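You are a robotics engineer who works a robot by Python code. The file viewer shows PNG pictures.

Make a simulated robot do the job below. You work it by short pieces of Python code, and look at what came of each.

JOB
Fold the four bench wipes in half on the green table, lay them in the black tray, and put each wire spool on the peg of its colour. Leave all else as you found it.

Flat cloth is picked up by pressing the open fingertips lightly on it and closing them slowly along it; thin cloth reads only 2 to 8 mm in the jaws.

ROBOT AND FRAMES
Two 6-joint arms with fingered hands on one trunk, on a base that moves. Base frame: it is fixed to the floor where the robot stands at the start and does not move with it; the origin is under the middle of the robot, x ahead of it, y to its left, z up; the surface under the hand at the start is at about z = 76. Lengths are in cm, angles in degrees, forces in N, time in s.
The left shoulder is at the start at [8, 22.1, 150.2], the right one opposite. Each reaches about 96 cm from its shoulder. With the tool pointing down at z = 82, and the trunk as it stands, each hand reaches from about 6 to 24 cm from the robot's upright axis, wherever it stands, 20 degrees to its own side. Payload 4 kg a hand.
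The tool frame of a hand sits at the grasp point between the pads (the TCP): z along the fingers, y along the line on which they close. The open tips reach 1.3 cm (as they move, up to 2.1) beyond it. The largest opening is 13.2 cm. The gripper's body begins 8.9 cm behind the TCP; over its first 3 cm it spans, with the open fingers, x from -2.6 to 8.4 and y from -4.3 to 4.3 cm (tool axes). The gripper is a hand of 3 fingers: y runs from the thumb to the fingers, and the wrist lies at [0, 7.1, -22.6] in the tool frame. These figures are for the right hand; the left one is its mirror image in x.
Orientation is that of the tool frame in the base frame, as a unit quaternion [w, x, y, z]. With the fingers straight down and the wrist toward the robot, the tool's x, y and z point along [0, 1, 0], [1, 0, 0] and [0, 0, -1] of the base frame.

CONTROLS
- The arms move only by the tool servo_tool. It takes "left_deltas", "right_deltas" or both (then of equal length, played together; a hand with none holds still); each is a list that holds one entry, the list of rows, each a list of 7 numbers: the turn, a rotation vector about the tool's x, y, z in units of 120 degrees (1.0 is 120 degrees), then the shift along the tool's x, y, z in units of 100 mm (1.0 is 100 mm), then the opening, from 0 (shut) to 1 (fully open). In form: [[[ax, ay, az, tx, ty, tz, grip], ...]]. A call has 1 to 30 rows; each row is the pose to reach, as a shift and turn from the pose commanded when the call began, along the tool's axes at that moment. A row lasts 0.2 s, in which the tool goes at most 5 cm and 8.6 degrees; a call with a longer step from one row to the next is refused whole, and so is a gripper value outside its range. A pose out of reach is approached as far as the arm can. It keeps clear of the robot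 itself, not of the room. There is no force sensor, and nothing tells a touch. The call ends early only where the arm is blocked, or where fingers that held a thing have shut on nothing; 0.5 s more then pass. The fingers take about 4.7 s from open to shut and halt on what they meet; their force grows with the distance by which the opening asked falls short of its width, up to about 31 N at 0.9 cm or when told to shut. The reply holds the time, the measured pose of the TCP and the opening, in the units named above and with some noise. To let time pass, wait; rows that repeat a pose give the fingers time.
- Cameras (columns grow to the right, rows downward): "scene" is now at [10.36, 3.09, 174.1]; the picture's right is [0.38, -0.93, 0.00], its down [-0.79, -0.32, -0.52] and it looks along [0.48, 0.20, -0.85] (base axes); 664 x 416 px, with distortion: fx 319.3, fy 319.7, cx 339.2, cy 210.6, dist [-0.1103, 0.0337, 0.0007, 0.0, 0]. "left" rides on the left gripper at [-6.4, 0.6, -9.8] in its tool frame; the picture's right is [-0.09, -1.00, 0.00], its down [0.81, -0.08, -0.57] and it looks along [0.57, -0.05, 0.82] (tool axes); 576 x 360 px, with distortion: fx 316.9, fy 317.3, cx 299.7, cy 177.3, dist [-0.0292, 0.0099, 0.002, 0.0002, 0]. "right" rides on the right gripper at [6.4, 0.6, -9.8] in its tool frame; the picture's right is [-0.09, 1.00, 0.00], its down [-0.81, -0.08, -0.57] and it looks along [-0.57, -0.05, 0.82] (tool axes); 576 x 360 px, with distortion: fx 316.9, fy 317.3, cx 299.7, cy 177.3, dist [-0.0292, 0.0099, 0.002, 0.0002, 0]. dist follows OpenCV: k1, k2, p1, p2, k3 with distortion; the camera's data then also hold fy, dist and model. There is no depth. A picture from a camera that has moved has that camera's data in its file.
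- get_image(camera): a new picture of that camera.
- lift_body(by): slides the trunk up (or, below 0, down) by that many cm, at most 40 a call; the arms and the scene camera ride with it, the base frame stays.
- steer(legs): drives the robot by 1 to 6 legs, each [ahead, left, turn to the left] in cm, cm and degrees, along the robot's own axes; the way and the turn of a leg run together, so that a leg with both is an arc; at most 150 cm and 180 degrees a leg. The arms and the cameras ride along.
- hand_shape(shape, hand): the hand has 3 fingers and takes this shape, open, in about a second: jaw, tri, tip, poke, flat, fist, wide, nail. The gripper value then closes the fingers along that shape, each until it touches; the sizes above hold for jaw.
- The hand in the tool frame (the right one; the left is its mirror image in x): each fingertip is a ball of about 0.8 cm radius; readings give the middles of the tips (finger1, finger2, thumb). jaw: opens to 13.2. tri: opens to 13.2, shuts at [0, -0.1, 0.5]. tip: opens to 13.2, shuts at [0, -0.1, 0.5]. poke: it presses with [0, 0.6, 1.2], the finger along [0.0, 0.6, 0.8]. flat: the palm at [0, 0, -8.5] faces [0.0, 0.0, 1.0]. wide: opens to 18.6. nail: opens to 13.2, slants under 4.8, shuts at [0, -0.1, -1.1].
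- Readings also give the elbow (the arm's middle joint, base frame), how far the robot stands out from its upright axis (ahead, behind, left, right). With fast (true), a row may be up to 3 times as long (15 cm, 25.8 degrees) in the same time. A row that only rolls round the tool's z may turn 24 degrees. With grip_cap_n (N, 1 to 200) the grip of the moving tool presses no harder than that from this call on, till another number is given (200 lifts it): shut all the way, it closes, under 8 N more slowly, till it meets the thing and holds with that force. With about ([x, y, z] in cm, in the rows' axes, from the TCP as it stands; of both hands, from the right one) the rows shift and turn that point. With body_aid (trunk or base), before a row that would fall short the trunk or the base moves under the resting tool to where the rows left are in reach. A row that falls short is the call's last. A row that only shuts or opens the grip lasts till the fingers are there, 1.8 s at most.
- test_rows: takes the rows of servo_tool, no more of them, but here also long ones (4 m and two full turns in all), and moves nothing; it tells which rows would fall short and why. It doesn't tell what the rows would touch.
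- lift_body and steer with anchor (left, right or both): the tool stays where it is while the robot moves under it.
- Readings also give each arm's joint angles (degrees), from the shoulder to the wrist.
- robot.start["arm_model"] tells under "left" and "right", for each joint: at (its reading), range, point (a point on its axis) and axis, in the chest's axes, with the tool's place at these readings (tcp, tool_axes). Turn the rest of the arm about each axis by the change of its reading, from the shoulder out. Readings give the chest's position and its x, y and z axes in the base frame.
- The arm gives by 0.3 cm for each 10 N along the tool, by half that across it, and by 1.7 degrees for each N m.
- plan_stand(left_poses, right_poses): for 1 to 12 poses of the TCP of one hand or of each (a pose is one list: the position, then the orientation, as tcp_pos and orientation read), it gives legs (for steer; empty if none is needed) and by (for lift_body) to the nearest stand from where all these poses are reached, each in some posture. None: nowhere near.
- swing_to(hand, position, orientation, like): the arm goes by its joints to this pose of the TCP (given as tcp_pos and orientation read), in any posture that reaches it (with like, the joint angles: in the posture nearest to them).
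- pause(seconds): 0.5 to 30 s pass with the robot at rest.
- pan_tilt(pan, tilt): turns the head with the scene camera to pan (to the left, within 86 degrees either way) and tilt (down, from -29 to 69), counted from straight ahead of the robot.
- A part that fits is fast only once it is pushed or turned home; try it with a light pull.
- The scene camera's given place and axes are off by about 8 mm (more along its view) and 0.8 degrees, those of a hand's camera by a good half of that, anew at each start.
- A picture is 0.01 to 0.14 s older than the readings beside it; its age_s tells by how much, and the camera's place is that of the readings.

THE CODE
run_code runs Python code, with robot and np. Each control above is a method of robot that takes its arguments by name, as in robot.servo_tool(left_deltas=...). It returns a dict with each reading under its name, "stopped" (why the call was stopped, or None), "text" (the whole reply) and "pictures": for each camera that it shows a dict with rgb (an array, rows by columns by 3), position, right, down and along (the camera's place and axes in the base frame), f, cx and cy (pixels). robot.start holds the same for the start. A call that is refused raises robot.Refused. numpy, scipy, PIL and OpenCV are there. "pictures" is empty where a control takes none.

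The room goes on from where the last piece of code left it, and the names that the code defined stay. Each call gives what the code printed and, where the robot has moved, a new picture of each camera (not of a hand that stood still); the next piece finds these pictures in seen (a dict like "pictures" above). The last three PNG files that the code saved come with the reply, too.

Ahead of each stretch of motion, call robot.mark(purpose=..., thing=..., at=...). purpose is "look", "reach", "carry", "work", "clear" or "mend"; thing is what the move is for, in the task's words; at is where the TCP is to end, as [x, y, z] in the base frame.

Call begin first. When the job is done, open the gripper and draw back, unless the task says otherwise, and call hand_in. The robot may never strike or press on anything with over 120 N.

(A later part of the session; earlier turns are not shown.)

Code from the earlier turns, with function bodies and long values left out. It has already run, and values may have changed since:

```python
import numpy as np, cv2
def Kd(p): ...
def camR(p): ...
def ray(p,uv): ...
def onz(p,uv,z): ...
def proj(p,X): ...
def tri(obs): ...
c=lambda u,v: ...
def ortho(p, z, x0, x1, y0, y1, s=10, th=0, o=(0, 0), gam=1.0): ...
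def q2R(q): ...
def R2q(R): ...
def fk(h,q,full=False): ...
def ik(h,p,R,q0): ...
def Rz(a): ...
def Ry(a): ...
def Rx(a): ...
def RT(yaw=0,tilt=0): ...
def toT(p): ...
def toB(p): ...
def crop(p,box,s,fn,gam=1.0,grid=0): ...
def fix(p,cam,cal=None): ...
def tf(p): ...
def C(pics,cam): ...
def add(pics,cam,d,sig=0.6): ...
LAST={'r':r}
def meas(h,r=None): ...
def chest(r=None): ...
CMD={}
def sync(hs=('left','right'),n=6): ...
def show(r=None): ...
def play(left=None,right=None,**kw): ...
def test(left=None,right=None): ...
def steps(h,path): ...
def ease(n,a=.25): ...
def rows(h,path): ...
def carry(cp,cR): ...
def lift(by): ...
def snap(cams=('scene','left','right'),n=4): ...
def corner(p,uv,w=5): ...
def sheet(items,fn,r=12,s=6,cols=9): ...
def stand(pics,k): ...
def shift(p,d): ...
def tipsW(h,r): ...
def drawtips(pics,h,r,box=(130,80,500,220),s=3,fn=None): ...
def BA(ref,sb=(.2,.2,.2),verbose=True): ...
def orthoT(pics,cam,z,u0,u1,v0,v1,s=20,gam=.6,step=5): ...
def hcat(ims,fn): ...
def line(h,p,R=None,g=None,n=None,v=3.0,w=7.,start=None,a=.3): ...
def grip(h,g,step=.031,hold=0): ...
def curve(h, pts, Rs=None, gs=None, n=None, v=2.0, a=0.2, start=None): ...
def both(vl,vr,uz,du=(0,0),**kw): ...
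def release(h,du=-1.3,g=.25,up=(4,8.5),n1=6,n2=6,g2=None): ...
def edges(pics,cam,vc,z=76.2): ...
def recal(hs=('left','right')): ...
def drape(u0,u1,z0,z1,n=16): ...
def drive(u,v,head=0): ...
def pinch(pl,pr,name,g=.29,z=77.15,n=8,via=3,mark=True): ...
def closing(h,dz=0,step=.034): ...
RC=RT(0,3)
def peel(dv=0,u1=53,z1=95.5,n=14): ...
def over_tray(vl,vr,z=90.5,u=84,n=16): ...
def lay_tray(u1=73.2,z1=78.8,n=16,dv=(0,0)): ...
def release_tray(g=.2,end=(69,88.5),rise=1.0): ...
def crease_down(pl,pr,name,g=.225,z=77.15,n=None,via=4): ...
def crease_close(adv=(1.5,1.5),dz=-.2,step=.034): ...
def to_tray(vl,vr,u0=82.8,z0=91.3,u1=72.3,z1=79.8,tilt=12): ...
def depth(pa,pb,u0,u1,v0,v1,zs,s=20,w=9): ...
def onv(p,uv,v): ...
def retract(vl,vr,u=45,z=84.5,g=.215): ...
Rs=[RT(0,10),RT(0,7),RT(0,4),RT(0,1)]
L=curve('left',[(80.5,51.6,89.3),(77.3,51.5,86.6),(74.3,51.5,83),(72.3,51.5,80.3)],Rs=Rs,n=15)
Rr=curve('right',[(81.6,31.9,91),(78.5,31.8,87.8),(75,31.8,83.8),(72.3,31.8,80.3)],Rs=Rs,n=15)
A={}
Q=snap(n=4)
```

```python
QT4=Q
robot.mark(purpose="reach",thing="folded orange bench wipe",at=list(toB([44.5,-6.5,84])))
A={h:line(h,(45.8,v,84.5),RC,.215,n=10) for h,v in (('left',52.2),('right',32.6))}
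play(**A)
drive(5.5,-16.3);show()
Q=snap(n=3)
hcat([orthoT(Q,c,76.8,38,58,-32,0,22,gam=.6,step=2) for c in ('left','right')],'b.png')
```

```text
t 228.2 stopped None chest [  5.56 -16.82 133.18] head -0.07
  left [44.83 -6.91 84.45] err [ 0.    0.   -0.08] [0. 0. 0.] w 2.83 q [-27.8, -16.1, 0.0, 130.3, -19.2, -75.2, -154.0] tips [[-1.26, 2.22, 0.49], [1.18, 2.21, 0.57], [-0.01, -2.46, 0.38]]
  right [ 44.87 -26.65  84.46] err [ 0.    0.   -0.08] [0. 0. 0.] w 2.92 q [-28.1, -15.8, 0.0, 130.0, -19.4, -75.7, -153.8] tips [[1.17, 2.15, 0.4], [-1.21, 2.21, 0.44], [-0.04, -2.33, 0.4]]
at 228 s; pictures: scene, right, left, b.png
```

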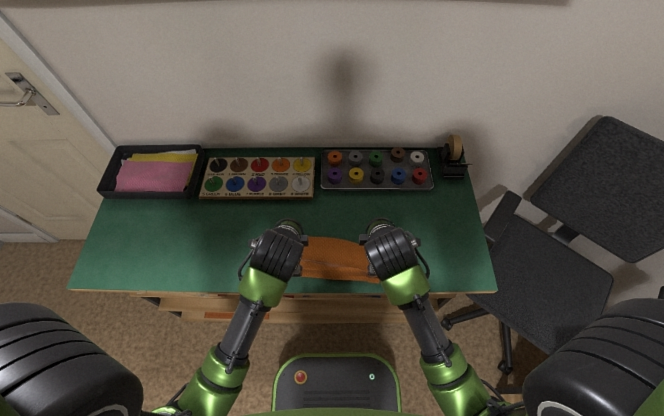

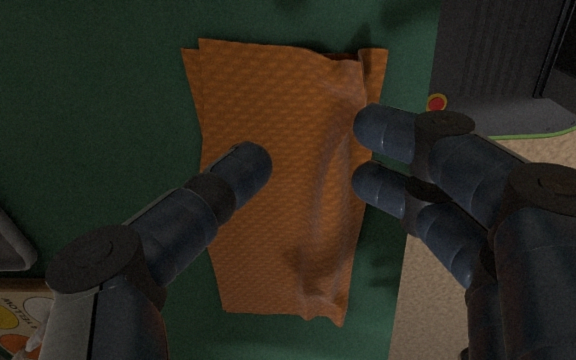

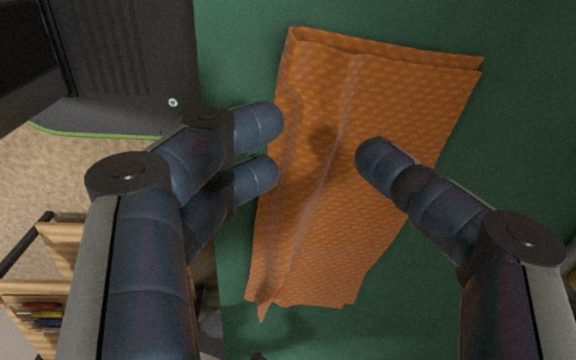

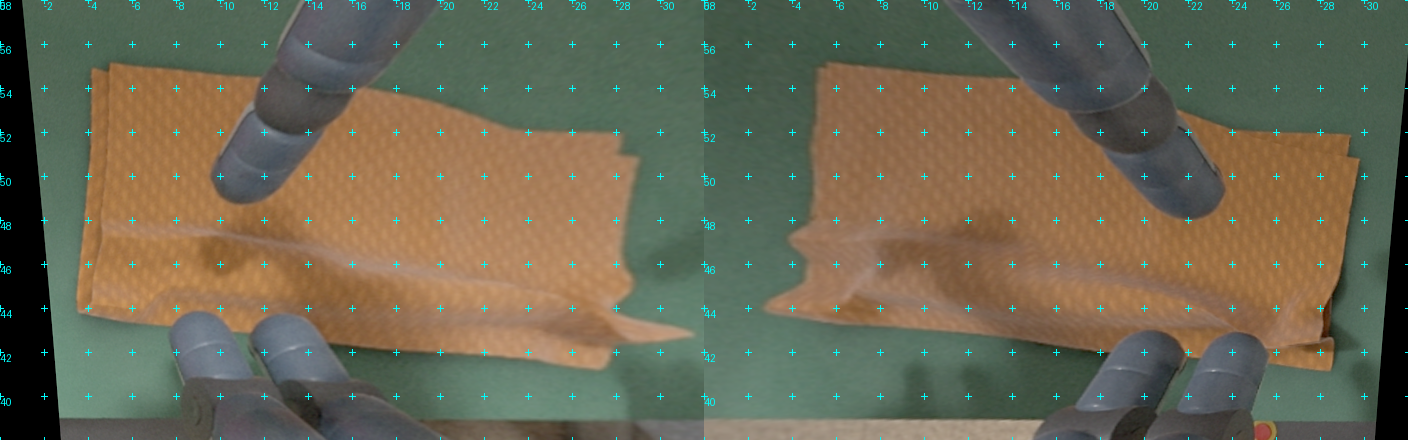

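```python
crease_down((46.2,-6.6),(44.8,-25.9),"folded orange bench wipe",g=.215,z=77.2,n=6,via=2.5)
crease_close((1.4,1.3),dz=-.15)
assert min(LAST['r']['left_width'],LAST['r']['right_width'])>.5
robot.mark(purpose="carry",thing="folded orange bench wipe",at=list(toB([55,-6.6,95.5])))
peel(0.1,u1=55)
Q=snap(n=2)
hcat([crop(Q['left'],(180,0,480,360),2,None,.6,20),crop(Q['right'],(150,0,450,360),2,None,.55,20)],'a.png')
crop(Q['scene'],(285,170,400,255),10,'c.png',.6,10)
```

```text
t 230.0 stopped None chest [  5.36 -16.75 133.22] head -0.07
  left [43.81 -6.55 77.48] err [-0.12  0.05  0.28] [ 0.  -0.  -0.2] w 2.9 q [-28.1, -19.9, 0.0, 121.1, -21.0, -63.3, -149.0] tips [[-1.25, 2.11, 0.56], [1.13, 2.05, 0.55], [-0.01, -2.46, 0.38]]
  right [ 42.43 -25.89  77.54] err [-0.11  0.01  0.34] [-0.   0.1 -0.1] w 3.01 q [-32.0, -20.7, 0.0, 121.9, -23.5, -64.9, -145.1] tips [[1.17, 2.1, 0.37], [-1.17, 2.08, 0.44], [-0.11, -2.37, 0.36]]
t 231.8 stopped None chest [  5.33 -16.74 133.2 ] head -0.07
  left [45.11 -6.63 77.19] err [-0.22 -0.03  0.14] [-0.  -0.2 -0.2] w 1.12 q [-26.9, -18.0, 0.0, 119.3, -20.2, -62.8, -150.3] tips [[-1.18, 0.66, 0.21], [1.19, 0.82, 0.2], [-0.03, -0.33, -0.29]]
  right [ 43.64 -25.82  77.27] err [-0.19  0.08  0.22] [ 0.  -0.  -0.1] w 1.19 q [-30.7, -19.1, 0.0, 120.2, -22.7, -64.3, -146.3] tips [[1.18, 0.75, 0.28], [-1.26, 0.86, 0.19], [-0.03, -0.28, -0.26]]
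t 235.1 stopped None chest [  5.72 -16.74 133.18] head -0.07
  left [55.03 -6.46 95.41] err [ 0.03  0.04 -0.09] [ 0.1 -0.1 -0.2] w 0.85 q [-19.5, 6.5, 0.0, 128.0, -13.2, -92.9, -166.3] tips [[-1.18, 0.66, 0.21], [1.27, 0.68, 0.3], [-0.01, -0.31, -0.11]]
  right [ 54.99 -25.95  95.45] err [-0.01  0.05 -0.05] [-0.   0.1 -0.1] w 0.79 q [-21.4, 7.2, 0.0, 127.2, -14.5, -93.3, -165.0] tips [[1.18, 0.66, 0.24], [-1.19, 0.71, 0.28], [-0.03, -0.33, -0.14]]
at 236 s; pictures: scene, right, left, a.png, c.png
```

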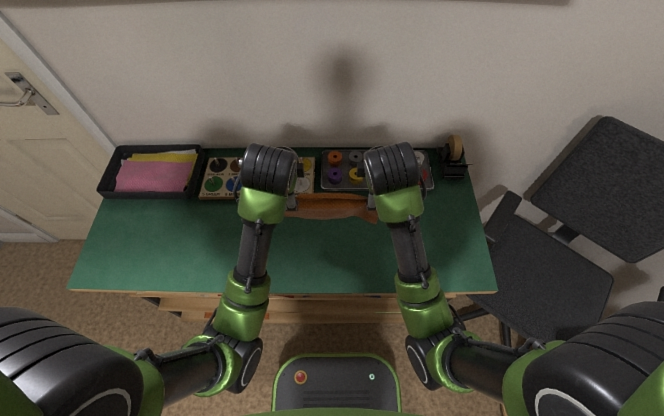

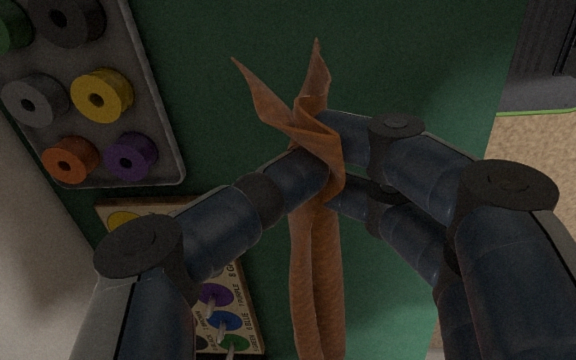

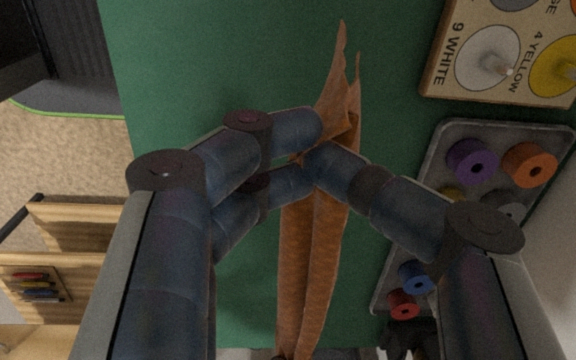

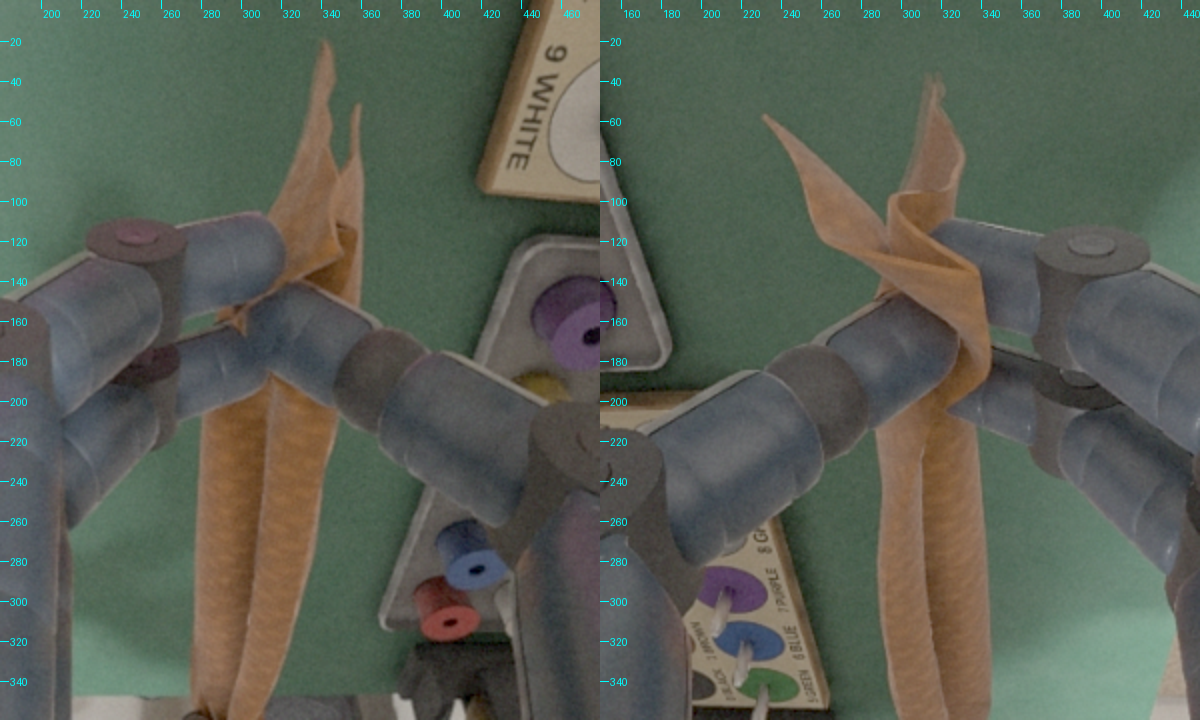

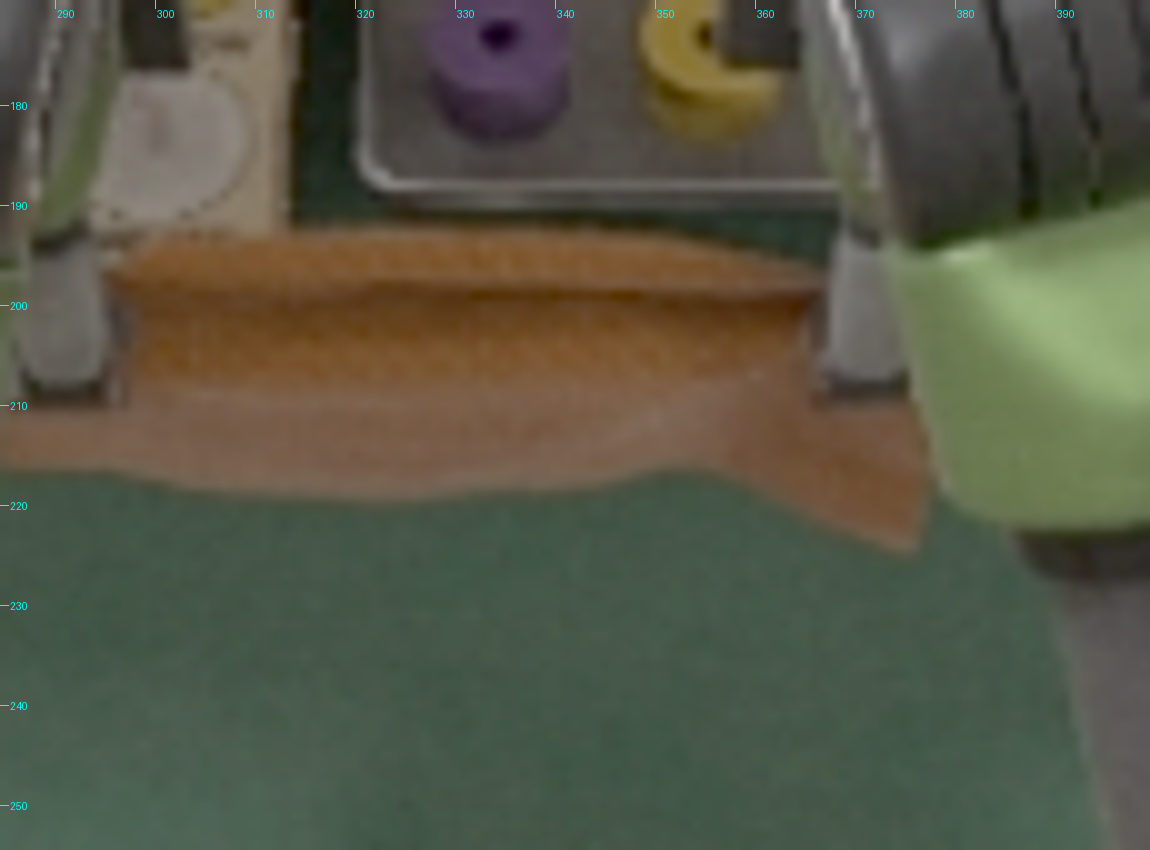

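```python
PH3=Q
print('near right',tri([(C(Q,'scene'),(376,224.5)),(C(Q,'right'),(316,37))]))
robot.mark(purpose="carry",thing="folded orange bench wipe",at=list(toB([74.3,51.5,80.8])))
drive(6.5,42.0);show()
A={}
for h,v in (('left',51.6),('right',32.1)):
    a=curve(h,[(72,v,95.5),(81.3,v,94.5),(82.7,v,91.2)],Rs=[RT(0,7),RT(0,11),RT(0,11)],n=15,a=.3)
    A[h]=a+curve(h,[(81.2,v,89.6),(78.7,v,86.8),(76.2,v,83.6),(74.3,v,80.8)],Rs=[RT(0,9),RT(0,7),RT(0,4),RT(0,2)],n=14,start=a[-1])
test(**A);play(**A);show()
Q=snap(n=3)
hcat([orthoT(Q,c,78,66,88,26,58,22,gam=.45,step=2) for c in ('left','right')],'b.png')
hcat([crop(Q['left'],(180,0,576,360),2,None,.45,20),crop(Q['right'],(50,0,450,360),2,None,.45,20)],'a.png')
```

```text
near right (array([ 55.02, -27.7 ,  83.09]), [0.031005703867308127, 0.031005703867309768])
t 239.8 stopped None chest [  6.75  42.5  133.18] head -0.52
  left [56.14 52.43 95.42] err [ 0.    0.   -0.08] [0. 0. 0.] w 0.85 q [-19.6, 6.5, 0.0, 128.0, -13.2, -92.9, -166.3] tips [[-1.18, 0.66, 0.21], [1.27, 0.68, 0.3], [-0.01, -0.31, -0.11]]
  right [55.94 32.95 95.41] err [ 0.    0.   -0.08] [0. 0. 0.] w 0.79 q [-21.4, 7.2, 0.0, 127.2, -14.5, -93.3, -165.0] tips [[1.18, 0.66, 0.24], [-1.19, 0.71, 0.28], [-0.03, -0.33, -0.14]]
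every row is in reach
left fingertips at the last pose, as now bent (base frame): [[22.4, 87.8, 80.4], [23.9, 86.0, 80.4], [23.9, 87.6, 80.8]]
right fingertips at the last pose, as now bent (base frame): [[36.5, 71.1, 80.4], [34.9, 73.0, 80.4], [36.4, 72.7, 80.9]]
t 246.3 stopped None chest [  6.88  42.69 133.18] head -0.52
  left [74.31 51.72 80.75] err [ 0.01  0.12 -0.05] [-0.  -0.2  0.1] w 0.85 q [-13.6, 24.0, 0.0, 76.9, -11.0, -59.9, -163.8] tips [[-1.18, 0.66, 0.21], [1.27, 0.68, 0.3], [-0.01, -0.31, -0.11]]
  right [74.29 32.31 80.76] err [-0.01  0.21 -0.04] [ 0.2 -0.1  0.1] w 0.79 q [-13.2, 24.2, 0.0, 76.7, -9.6, -59.6, -165.6] tips [[1.18, 0.66, 0.24], [-1.19, 0.71, 0.28], [-0.03, -0.33, -0.14]]
at 246 s; pictures: scene, right, left, b.png, a.png
```

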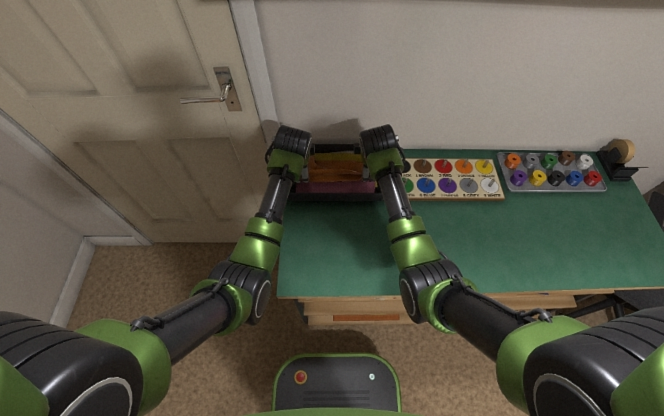

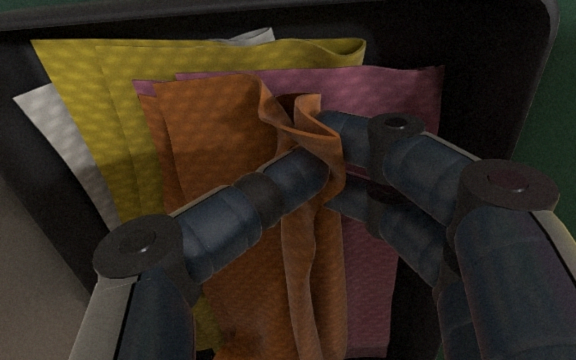

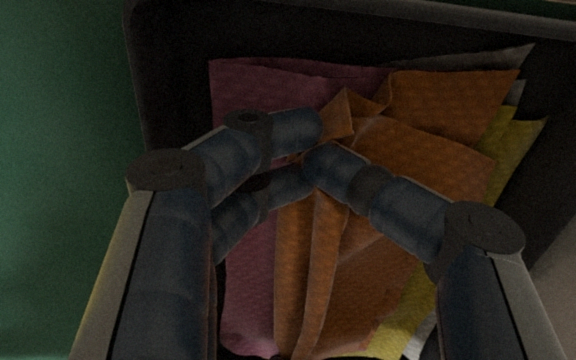

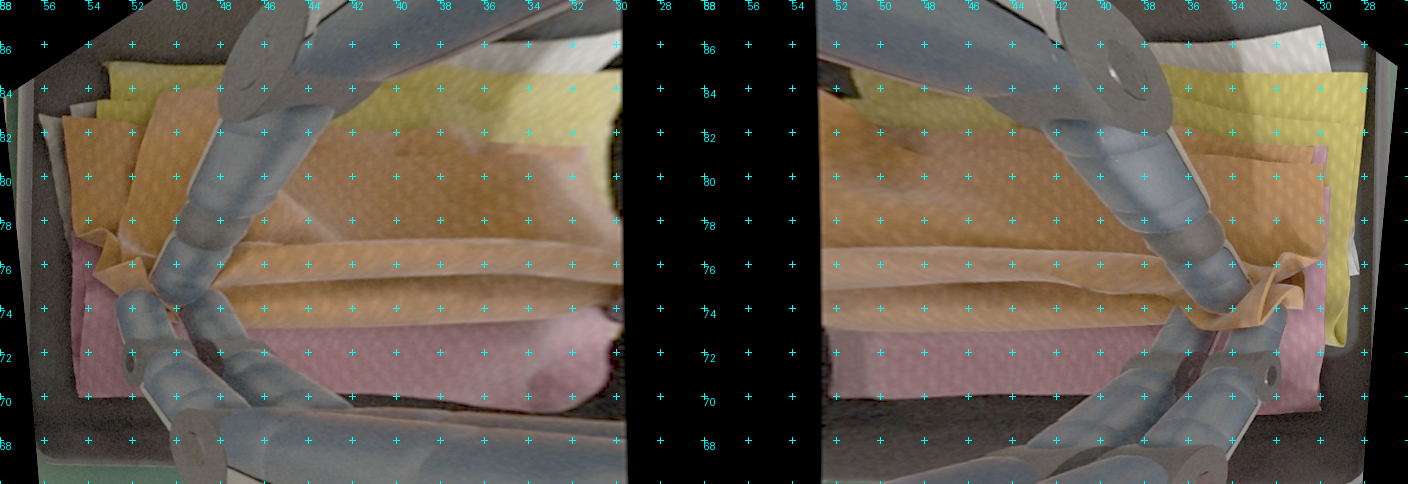

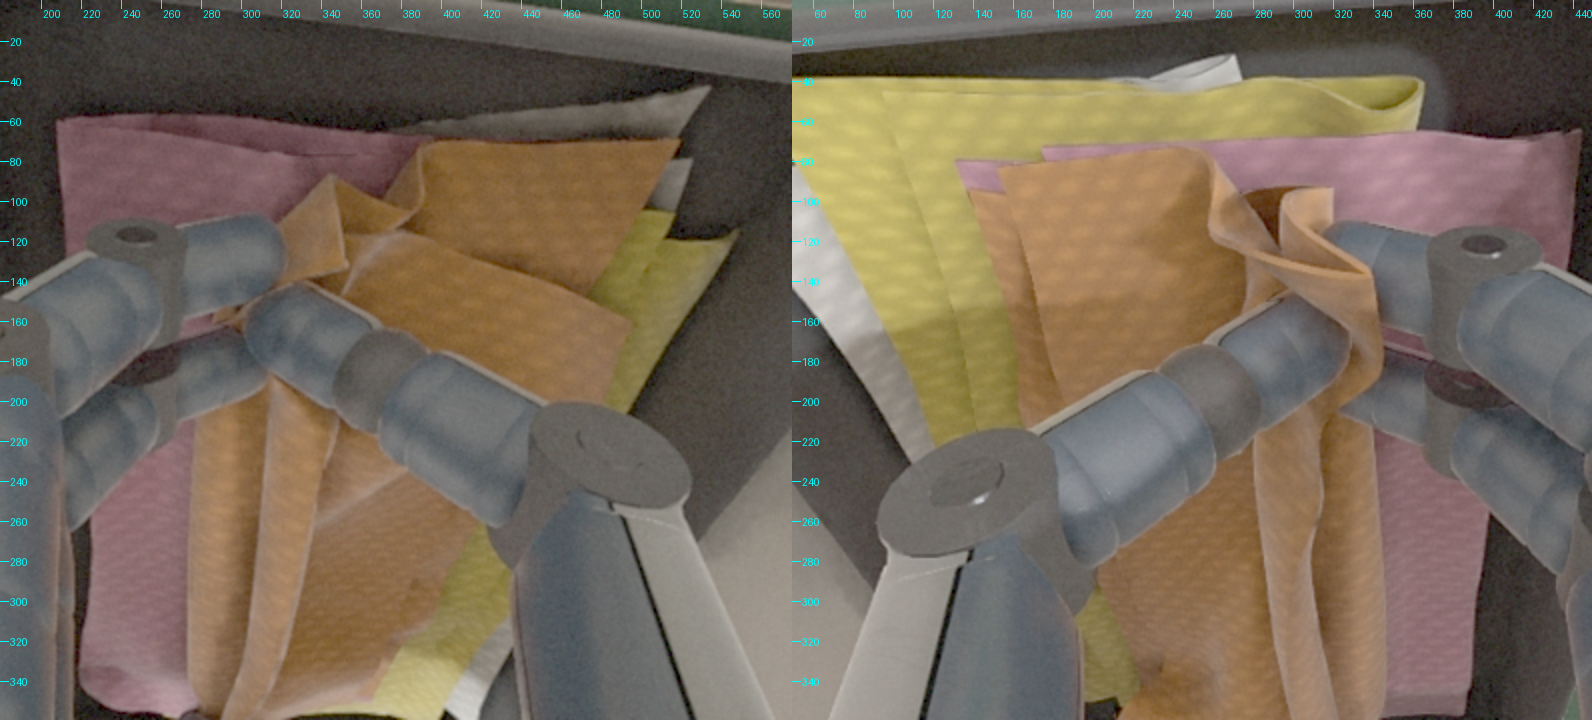

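```python
recal()
robot.mark(purpose="mend",thing="orange bench wipe (pleat at the left corner)",at=list(toB([81,51.8,91.5])))
A={h:curve(h,[(76,v,85.5),(78.5,v,89.8),(80.5,v,91.8)],Rs=[RT(0,2),RT(0,2),RT(0,2)],n=10) for h,v in (('left',51.9),('right',32.1))}
play(**A);show()
Q=snap(n=3)
hcat([crop(Q['left'],(180,0,480,360),2,None,.45,20),crop(Q['right'],(150,0,450,360),2,None,.45,20)],'a.png')
crop(Q['scene'],(285,115,400,205),10,'c.png',.5,10)
```

```text
t 248.9 stopped None chest [  6.96  42.69 133.18] head -0.52
  left [80.52 51.93 91.73] err [ 0.02  0.03 -0.07] [-0.  -0.2  0.1] w 0.85 q [-12.0, 37.1, 0.0, 73.9, -9.0, -69.6, -167.5] tips [[-1.18, 0.66, 0.21], [1.27, 0.68, 0.3], [-0.01, -0.31, -0.11]]
  right [80.52 32.09 91.82] err [ 0.02 -0.01  0.02] [ 0.4 -0.1  0.1] w 0.79 q [-11.7, 37.4, 0.0, 73.5, -7.7, -69.3, -168.9] tips [[1.18, 0.66, 0.24], [-1.19, 0.71, 0.28], [-0.03, -0.33, -0.14]]
at 249 s; pictures: scene, right, left, a.png, c.png
```

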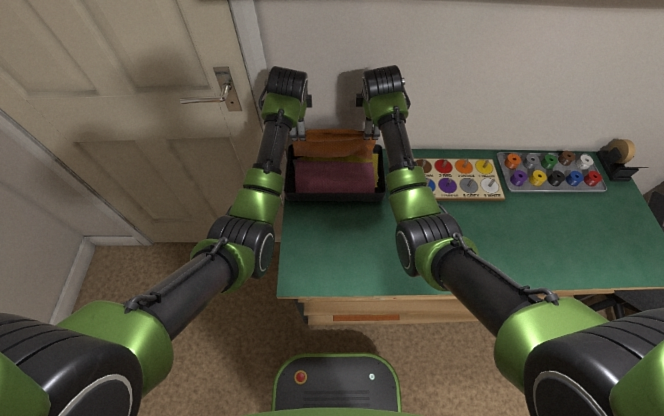

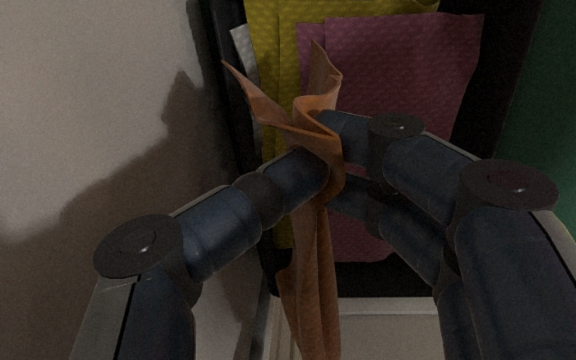

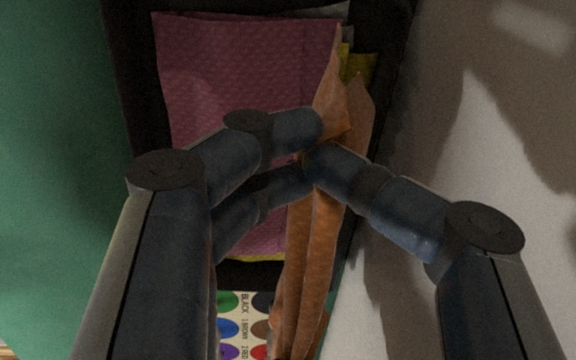

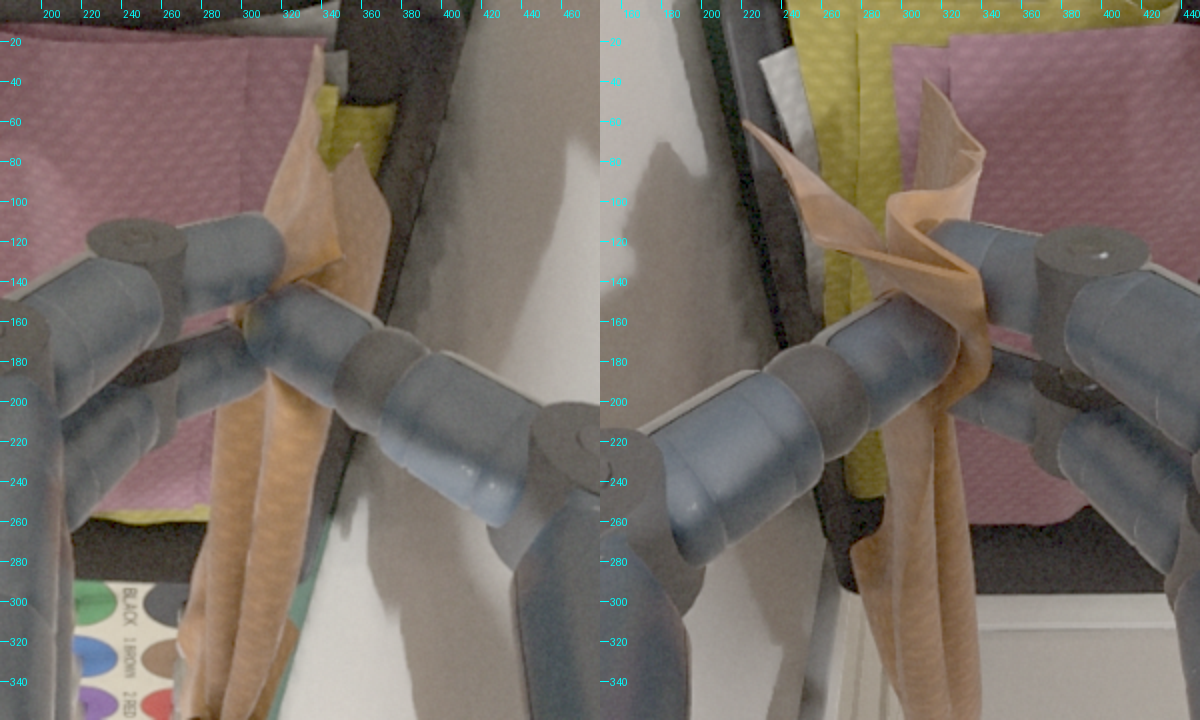

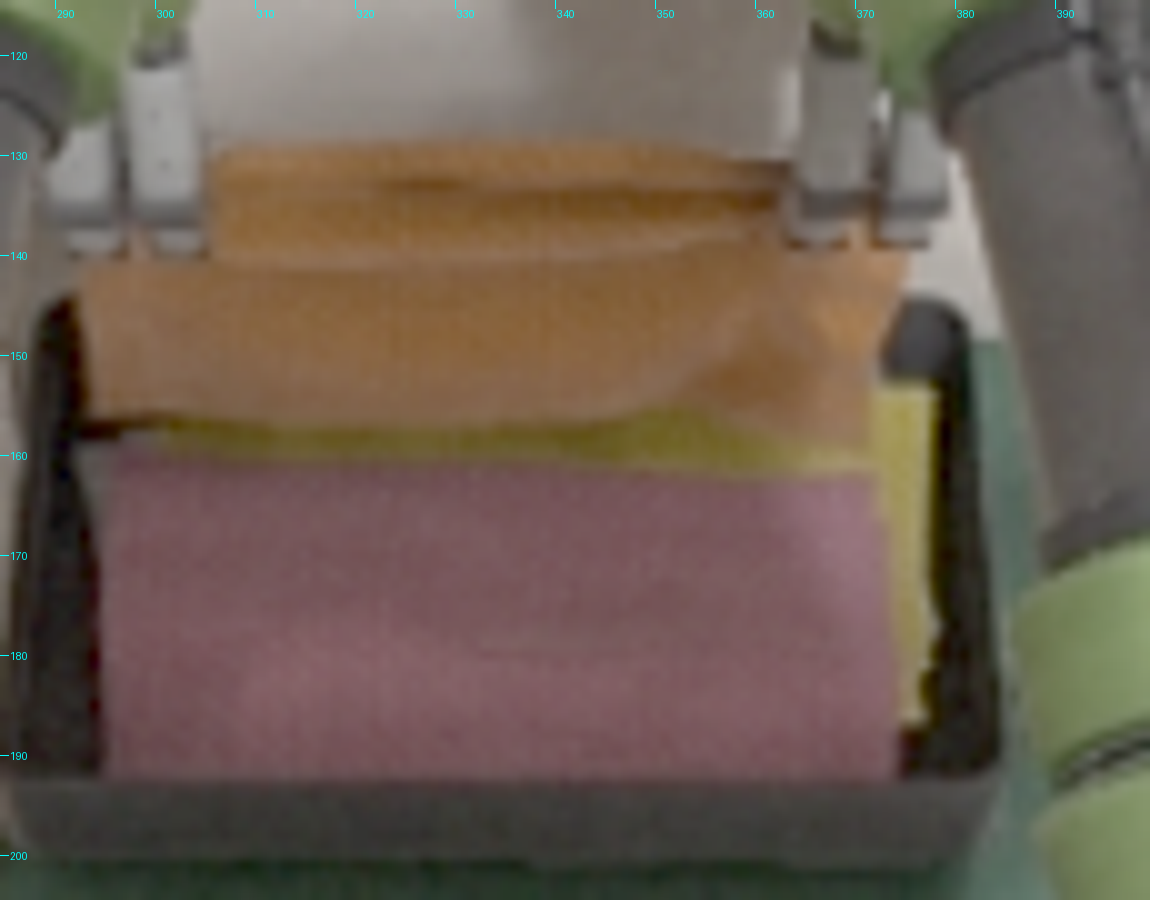

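```python
L=curve('left',[(82,52.6,91.3),(82.2,52.8,90)],Rs=[RT(16,3),RT(22,4)],n=6)
Rr=curve('right',[(81.6,32.8,91.3),(81.8,33.0,90.3)],Rs=[RT(-3,3),RT(-5,4)],n=6)
test(L,Rr);play(L,Rr);show()
Q=snap(n=3)
hcat([crop(Q['left'],(150,0,480,360),2,None,.45,20),crop(Q['right'],(150,0,450,360),2,None,.45,20)],'a.png')
crop(Q['scene'],(285,115,400,205),10,'c.png',.5,10)
```

```text
every row is in reach
left fingertips at the last pose, as now bent (base frame): [[27.6, 93.2, 89.6], [29.8, 92.1, 89.6], [29.1, 93.5, 90.0]]
right fingertips at the last pose, as now bent (base frame): [[41.7, 76.5, 89.9], [40.3, 78.4, 89.9], [41.8, 78.0, 90.4]]
t 251.0 stopped None chest [  6.98  42.69 133.18] head -0.52
  left [82.24 52.76 89.99] err [ 0.04 -0.04 -0.01] [-0.3 -0.1 -0.2] w 0.85 q [-13.7, 40.0, 0.0, 65.4, -25.8, -69.2, -142.4] tips [[-1.18, 0.66, 0.21], [1.27, 0.68, 0.3], [-0.01, -0.31, -0.11]]
  right [81.83 33.04 90.28] err [ 0.03  0.04 -0.02] [-0.   0.1  0.3] w 0.79 q [-13.3, 38.3, 0.0, 68.8, -13.4, -64.9, -161.6] tips [[1.18, 0.66, 0.24], [-1.19, 0.71, 0.28], [-0.03, -0.33, -0.14]]
at 251 s; pictures: scene, right, left, a.png, c.png
```

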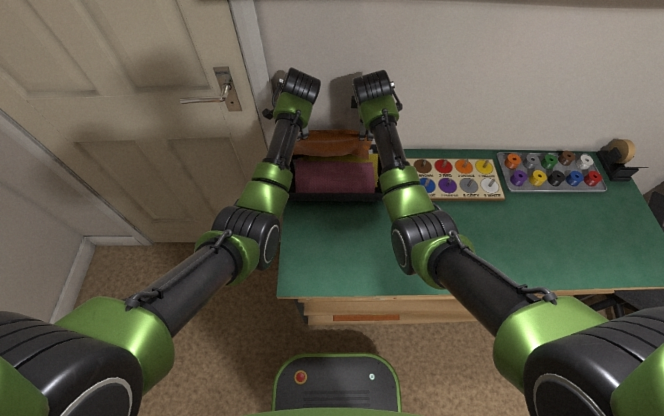

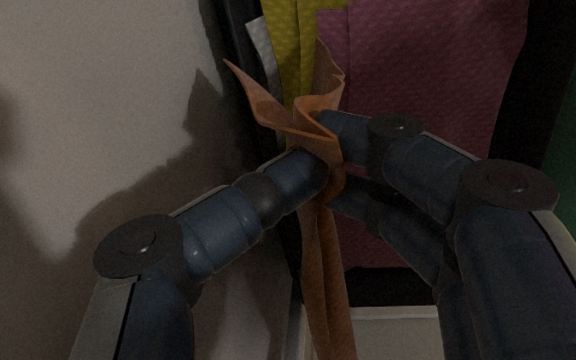

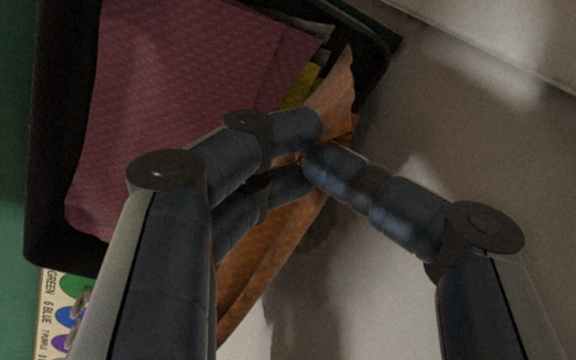

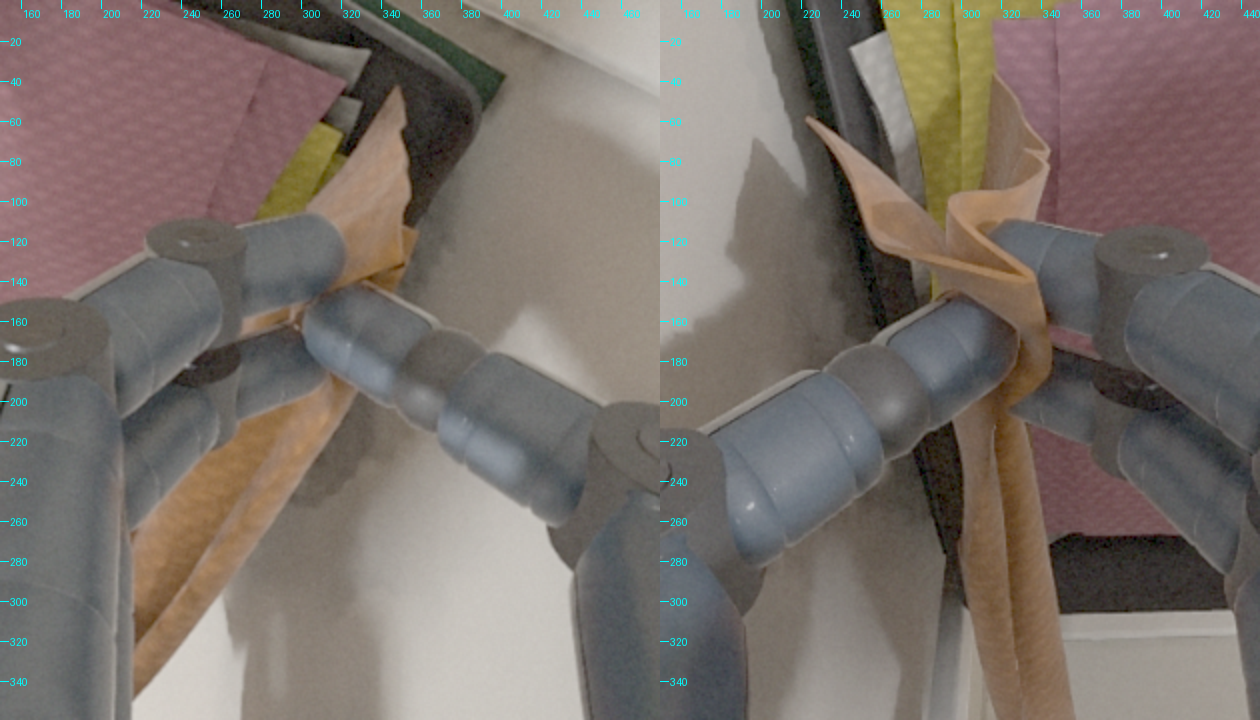

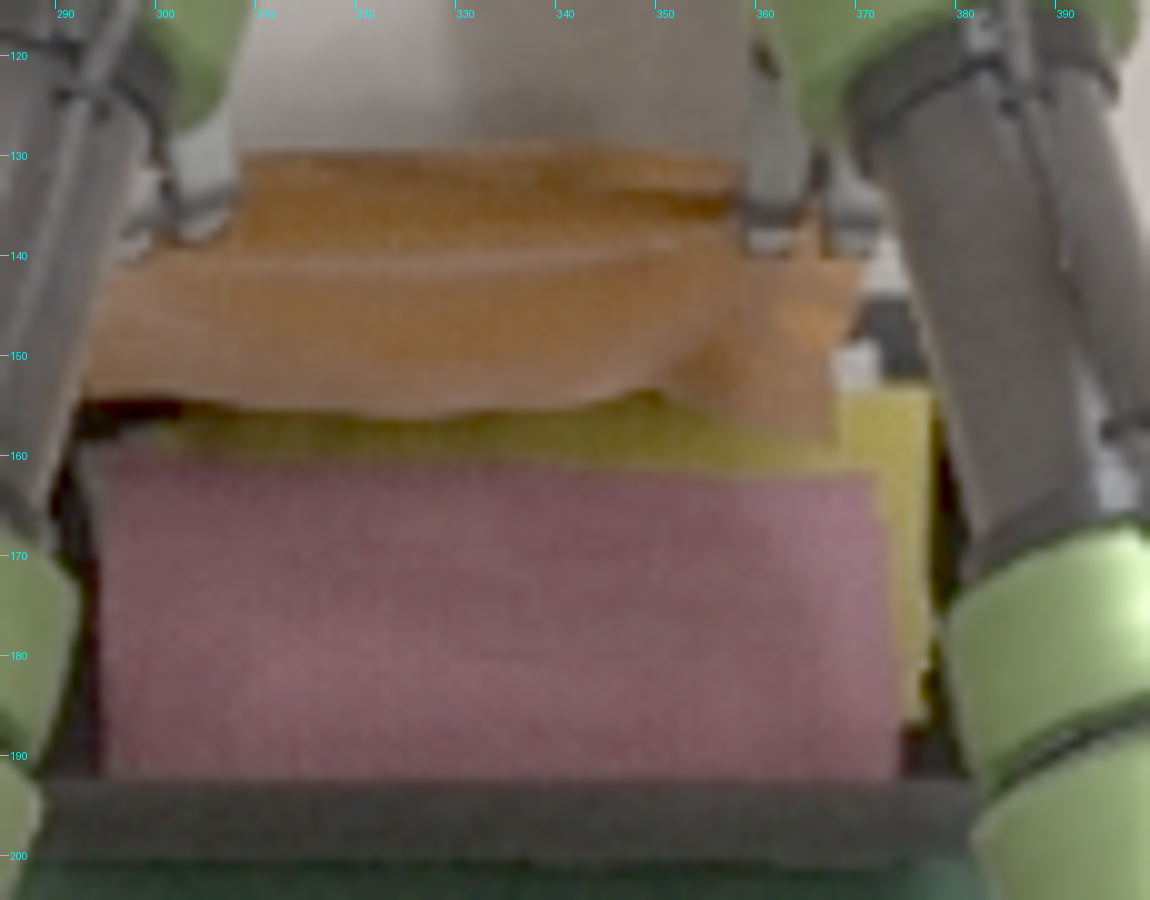

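```python
L=curve('left',[(80.8,52.3,88.4),(78.3,51.8,86),(75.3,51.6,83),(73,51.6,80.7)],Rs=[RT(22,4),RT(20,4),RT(15,3),RT(10,2)],n=14)
Rr=curve('right',[(80.4,32.5,88.7),(77.8,32,86.2),(75,31.8,83),(72.8,31.8,80.7)],Rs=[RT(-5,4),RT(-5,4),RT(-3,3),RT(-2,2)],n=14)
play(L,Rr);show()
Q=snap(n=3)
hcat([orthoT(Q,c,78,66,88,26,58,22,gam=.45,step=2) for c in ('left','right')],'b.png')
hcat([crop(Q['left'],(180,0,576,360),2,None,.45,20),crop(Q['right'],(50,0,450,360),2,None,.45,20)],'a.png')
```

```text
t 254.7 stopped None chest [  6.86  42.68 133.18] head -0.52
  left [72.99 51.56 80.62] err [-0.01 -0.04 -0.08] [-0.1 -0.3  0.2] w 0.85 q [-15.6, 22.7, 0.0, 78.7, -19.5, -63.4, -150.7] tips [[-1.18, 0.66, 0.21], [1.27, 0.68, 0.3], [-0.01, -0.31, -0.11]]
  right [72.85 31.81 80.67] err [ 0.05  0.01 -0.03] [-0.  -0.  -0.2] w 0.79 q [-13.4, 21.8, 0.0, 80.1, -11.5, -61.1, -163.1] tips [[1.18, 0.66, 0.24], [-1.19, 0.71, 0.28], [-0.03, -0.33, -0.14]]
at 255 s; pictures: scene, right, left, b.png, a.png
```

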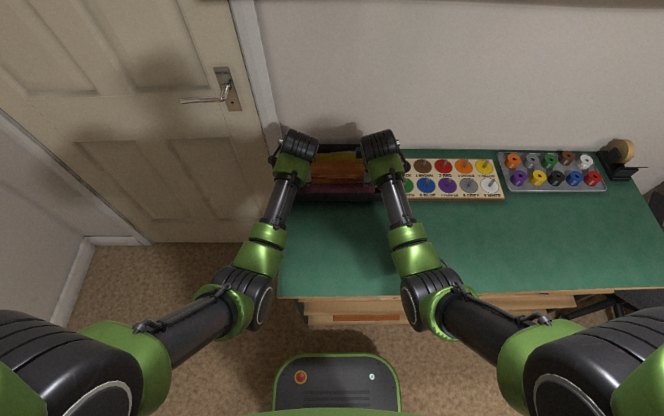

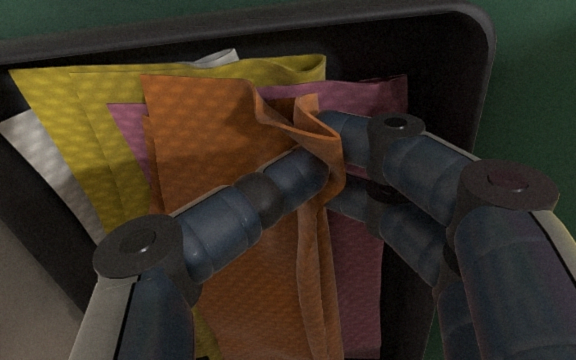

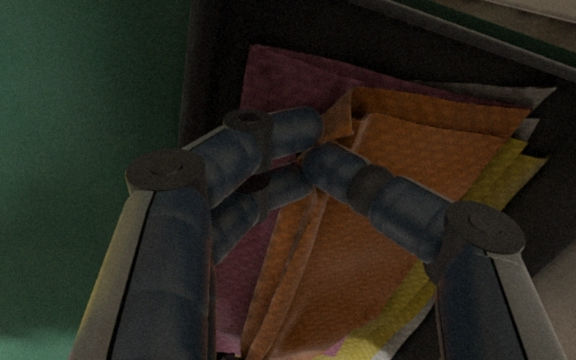

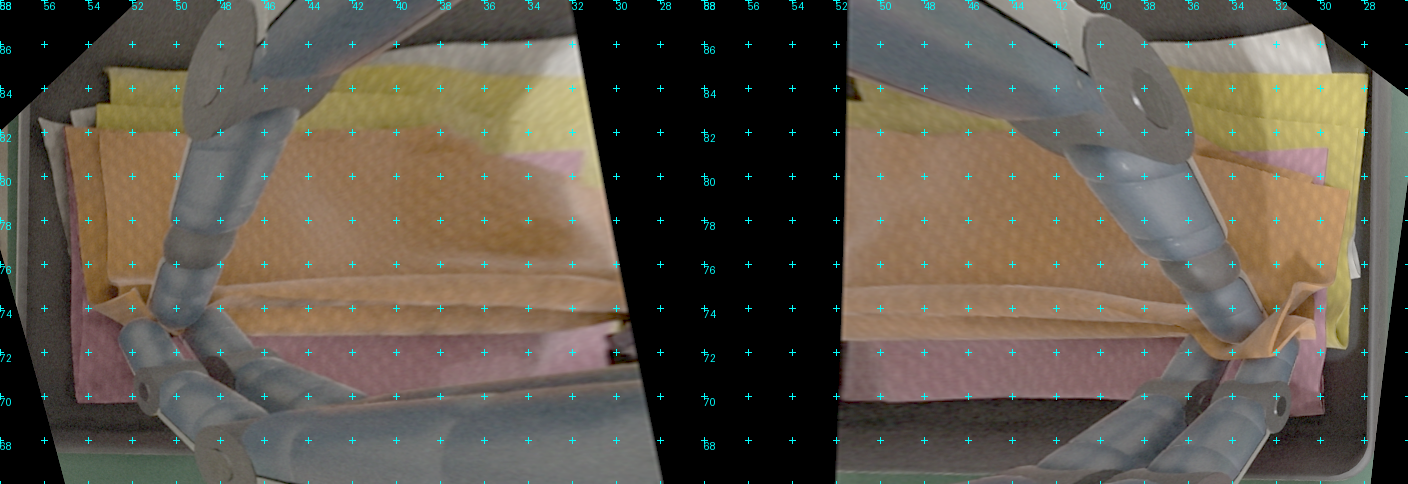

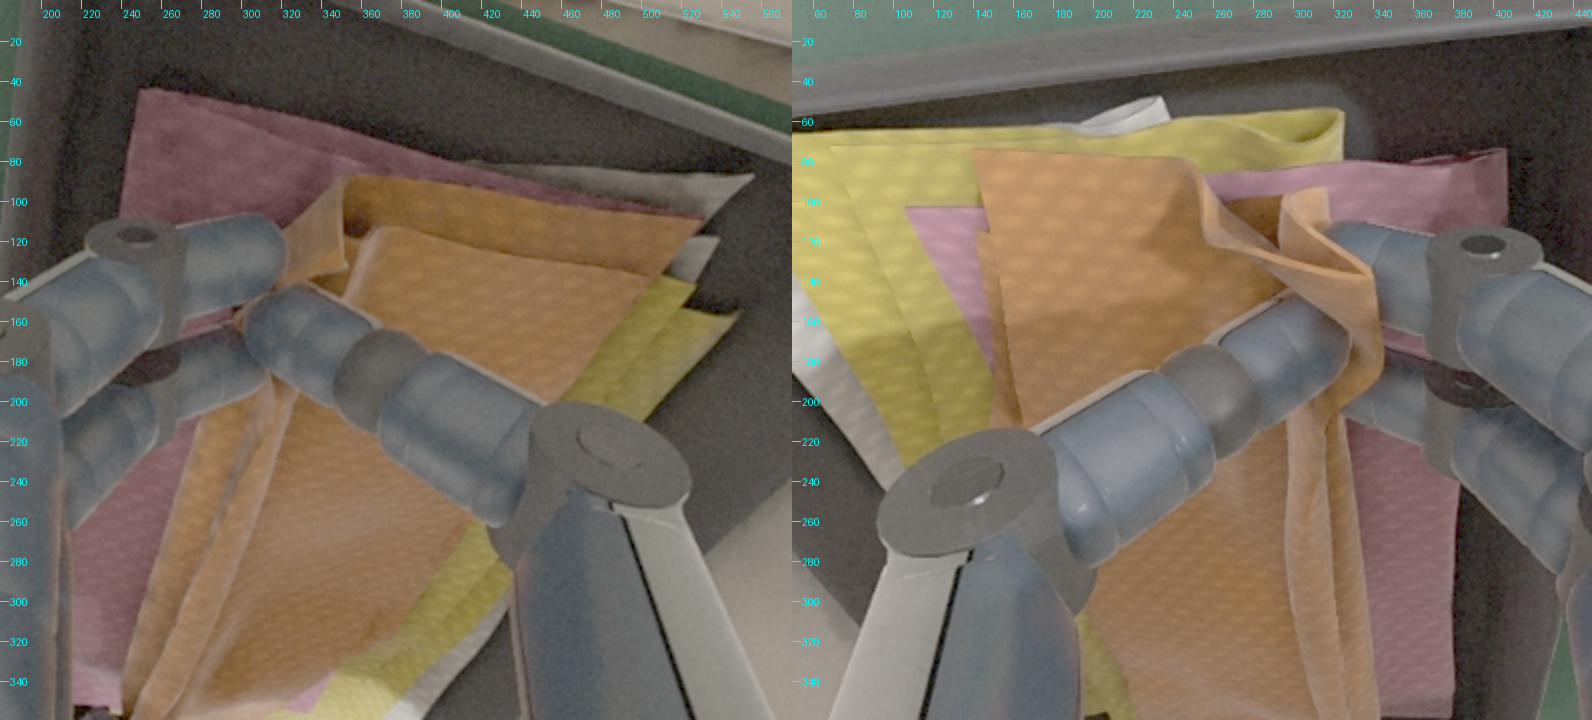

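```python
robot.mark(purpose="clear",thing="folded orange bench wipe",at=list(toB([69,51.6,87])))
A={}
for h in ('left','right'):
    p,R=CMD[h];n1=5;g=.2
    a=[(p+np.array([-.5,0,.7])*(i+1)/n1,R,g*(i+1)/n1) for i in range(n1)];a+=[a[-1]]
    A[h]=a+curve(h,[a[-1][0]+[-1.3,0,1.3],a[-1][0]+[-2.6,0,3.2],(69,p[1],87.5)],Rs=[R,RC,RC],gs=[g,g,.24],n=7,start=a[-1])
play(**A);show()
Q=snap(n=4)
hcat([orthoT(Q,c,78.2,66,88,26,58,22,gam=.45,step=2) for c in ('left','right')],'b.png')
hcat([crop(Q['left'],(200,0,576,360),2,None,.45,20),crop(Q['right'],(0,0,400,360),2,None,.45,20)],'a.png')
```

```text
t 257.9 stopped None chest [  6.84  42.69 133.18] head -0.52
  left [68.99 51.59 87.37] err [-0.01 -0.01 -0.13] [-0.2 -0.   0.2] w 3.11 q [-15.4, 17.7, 0.0, 97.4, -11.3, -73.3, -164.7] tips [[-1.25, 2.26, 0.52], [1.21, 2.45, 0.55], [-0.02, -2.5, 0.47]]
  right [69.03 31.75 87.42] err [ 0.03 -0.05 -0.08] [ 0.  -0.  -0.2] w 3.08 q [-14.2, 17.7, 0.0, 97.5, -9.9, -73.1, -166.9] tips [[1.23, 2.45, 0.47], [-1.25, 2.43, 0.54], [0.01, -2.52, 0.33]]
at 258 s; pictures: scene, right, left, b.png, a.png
```

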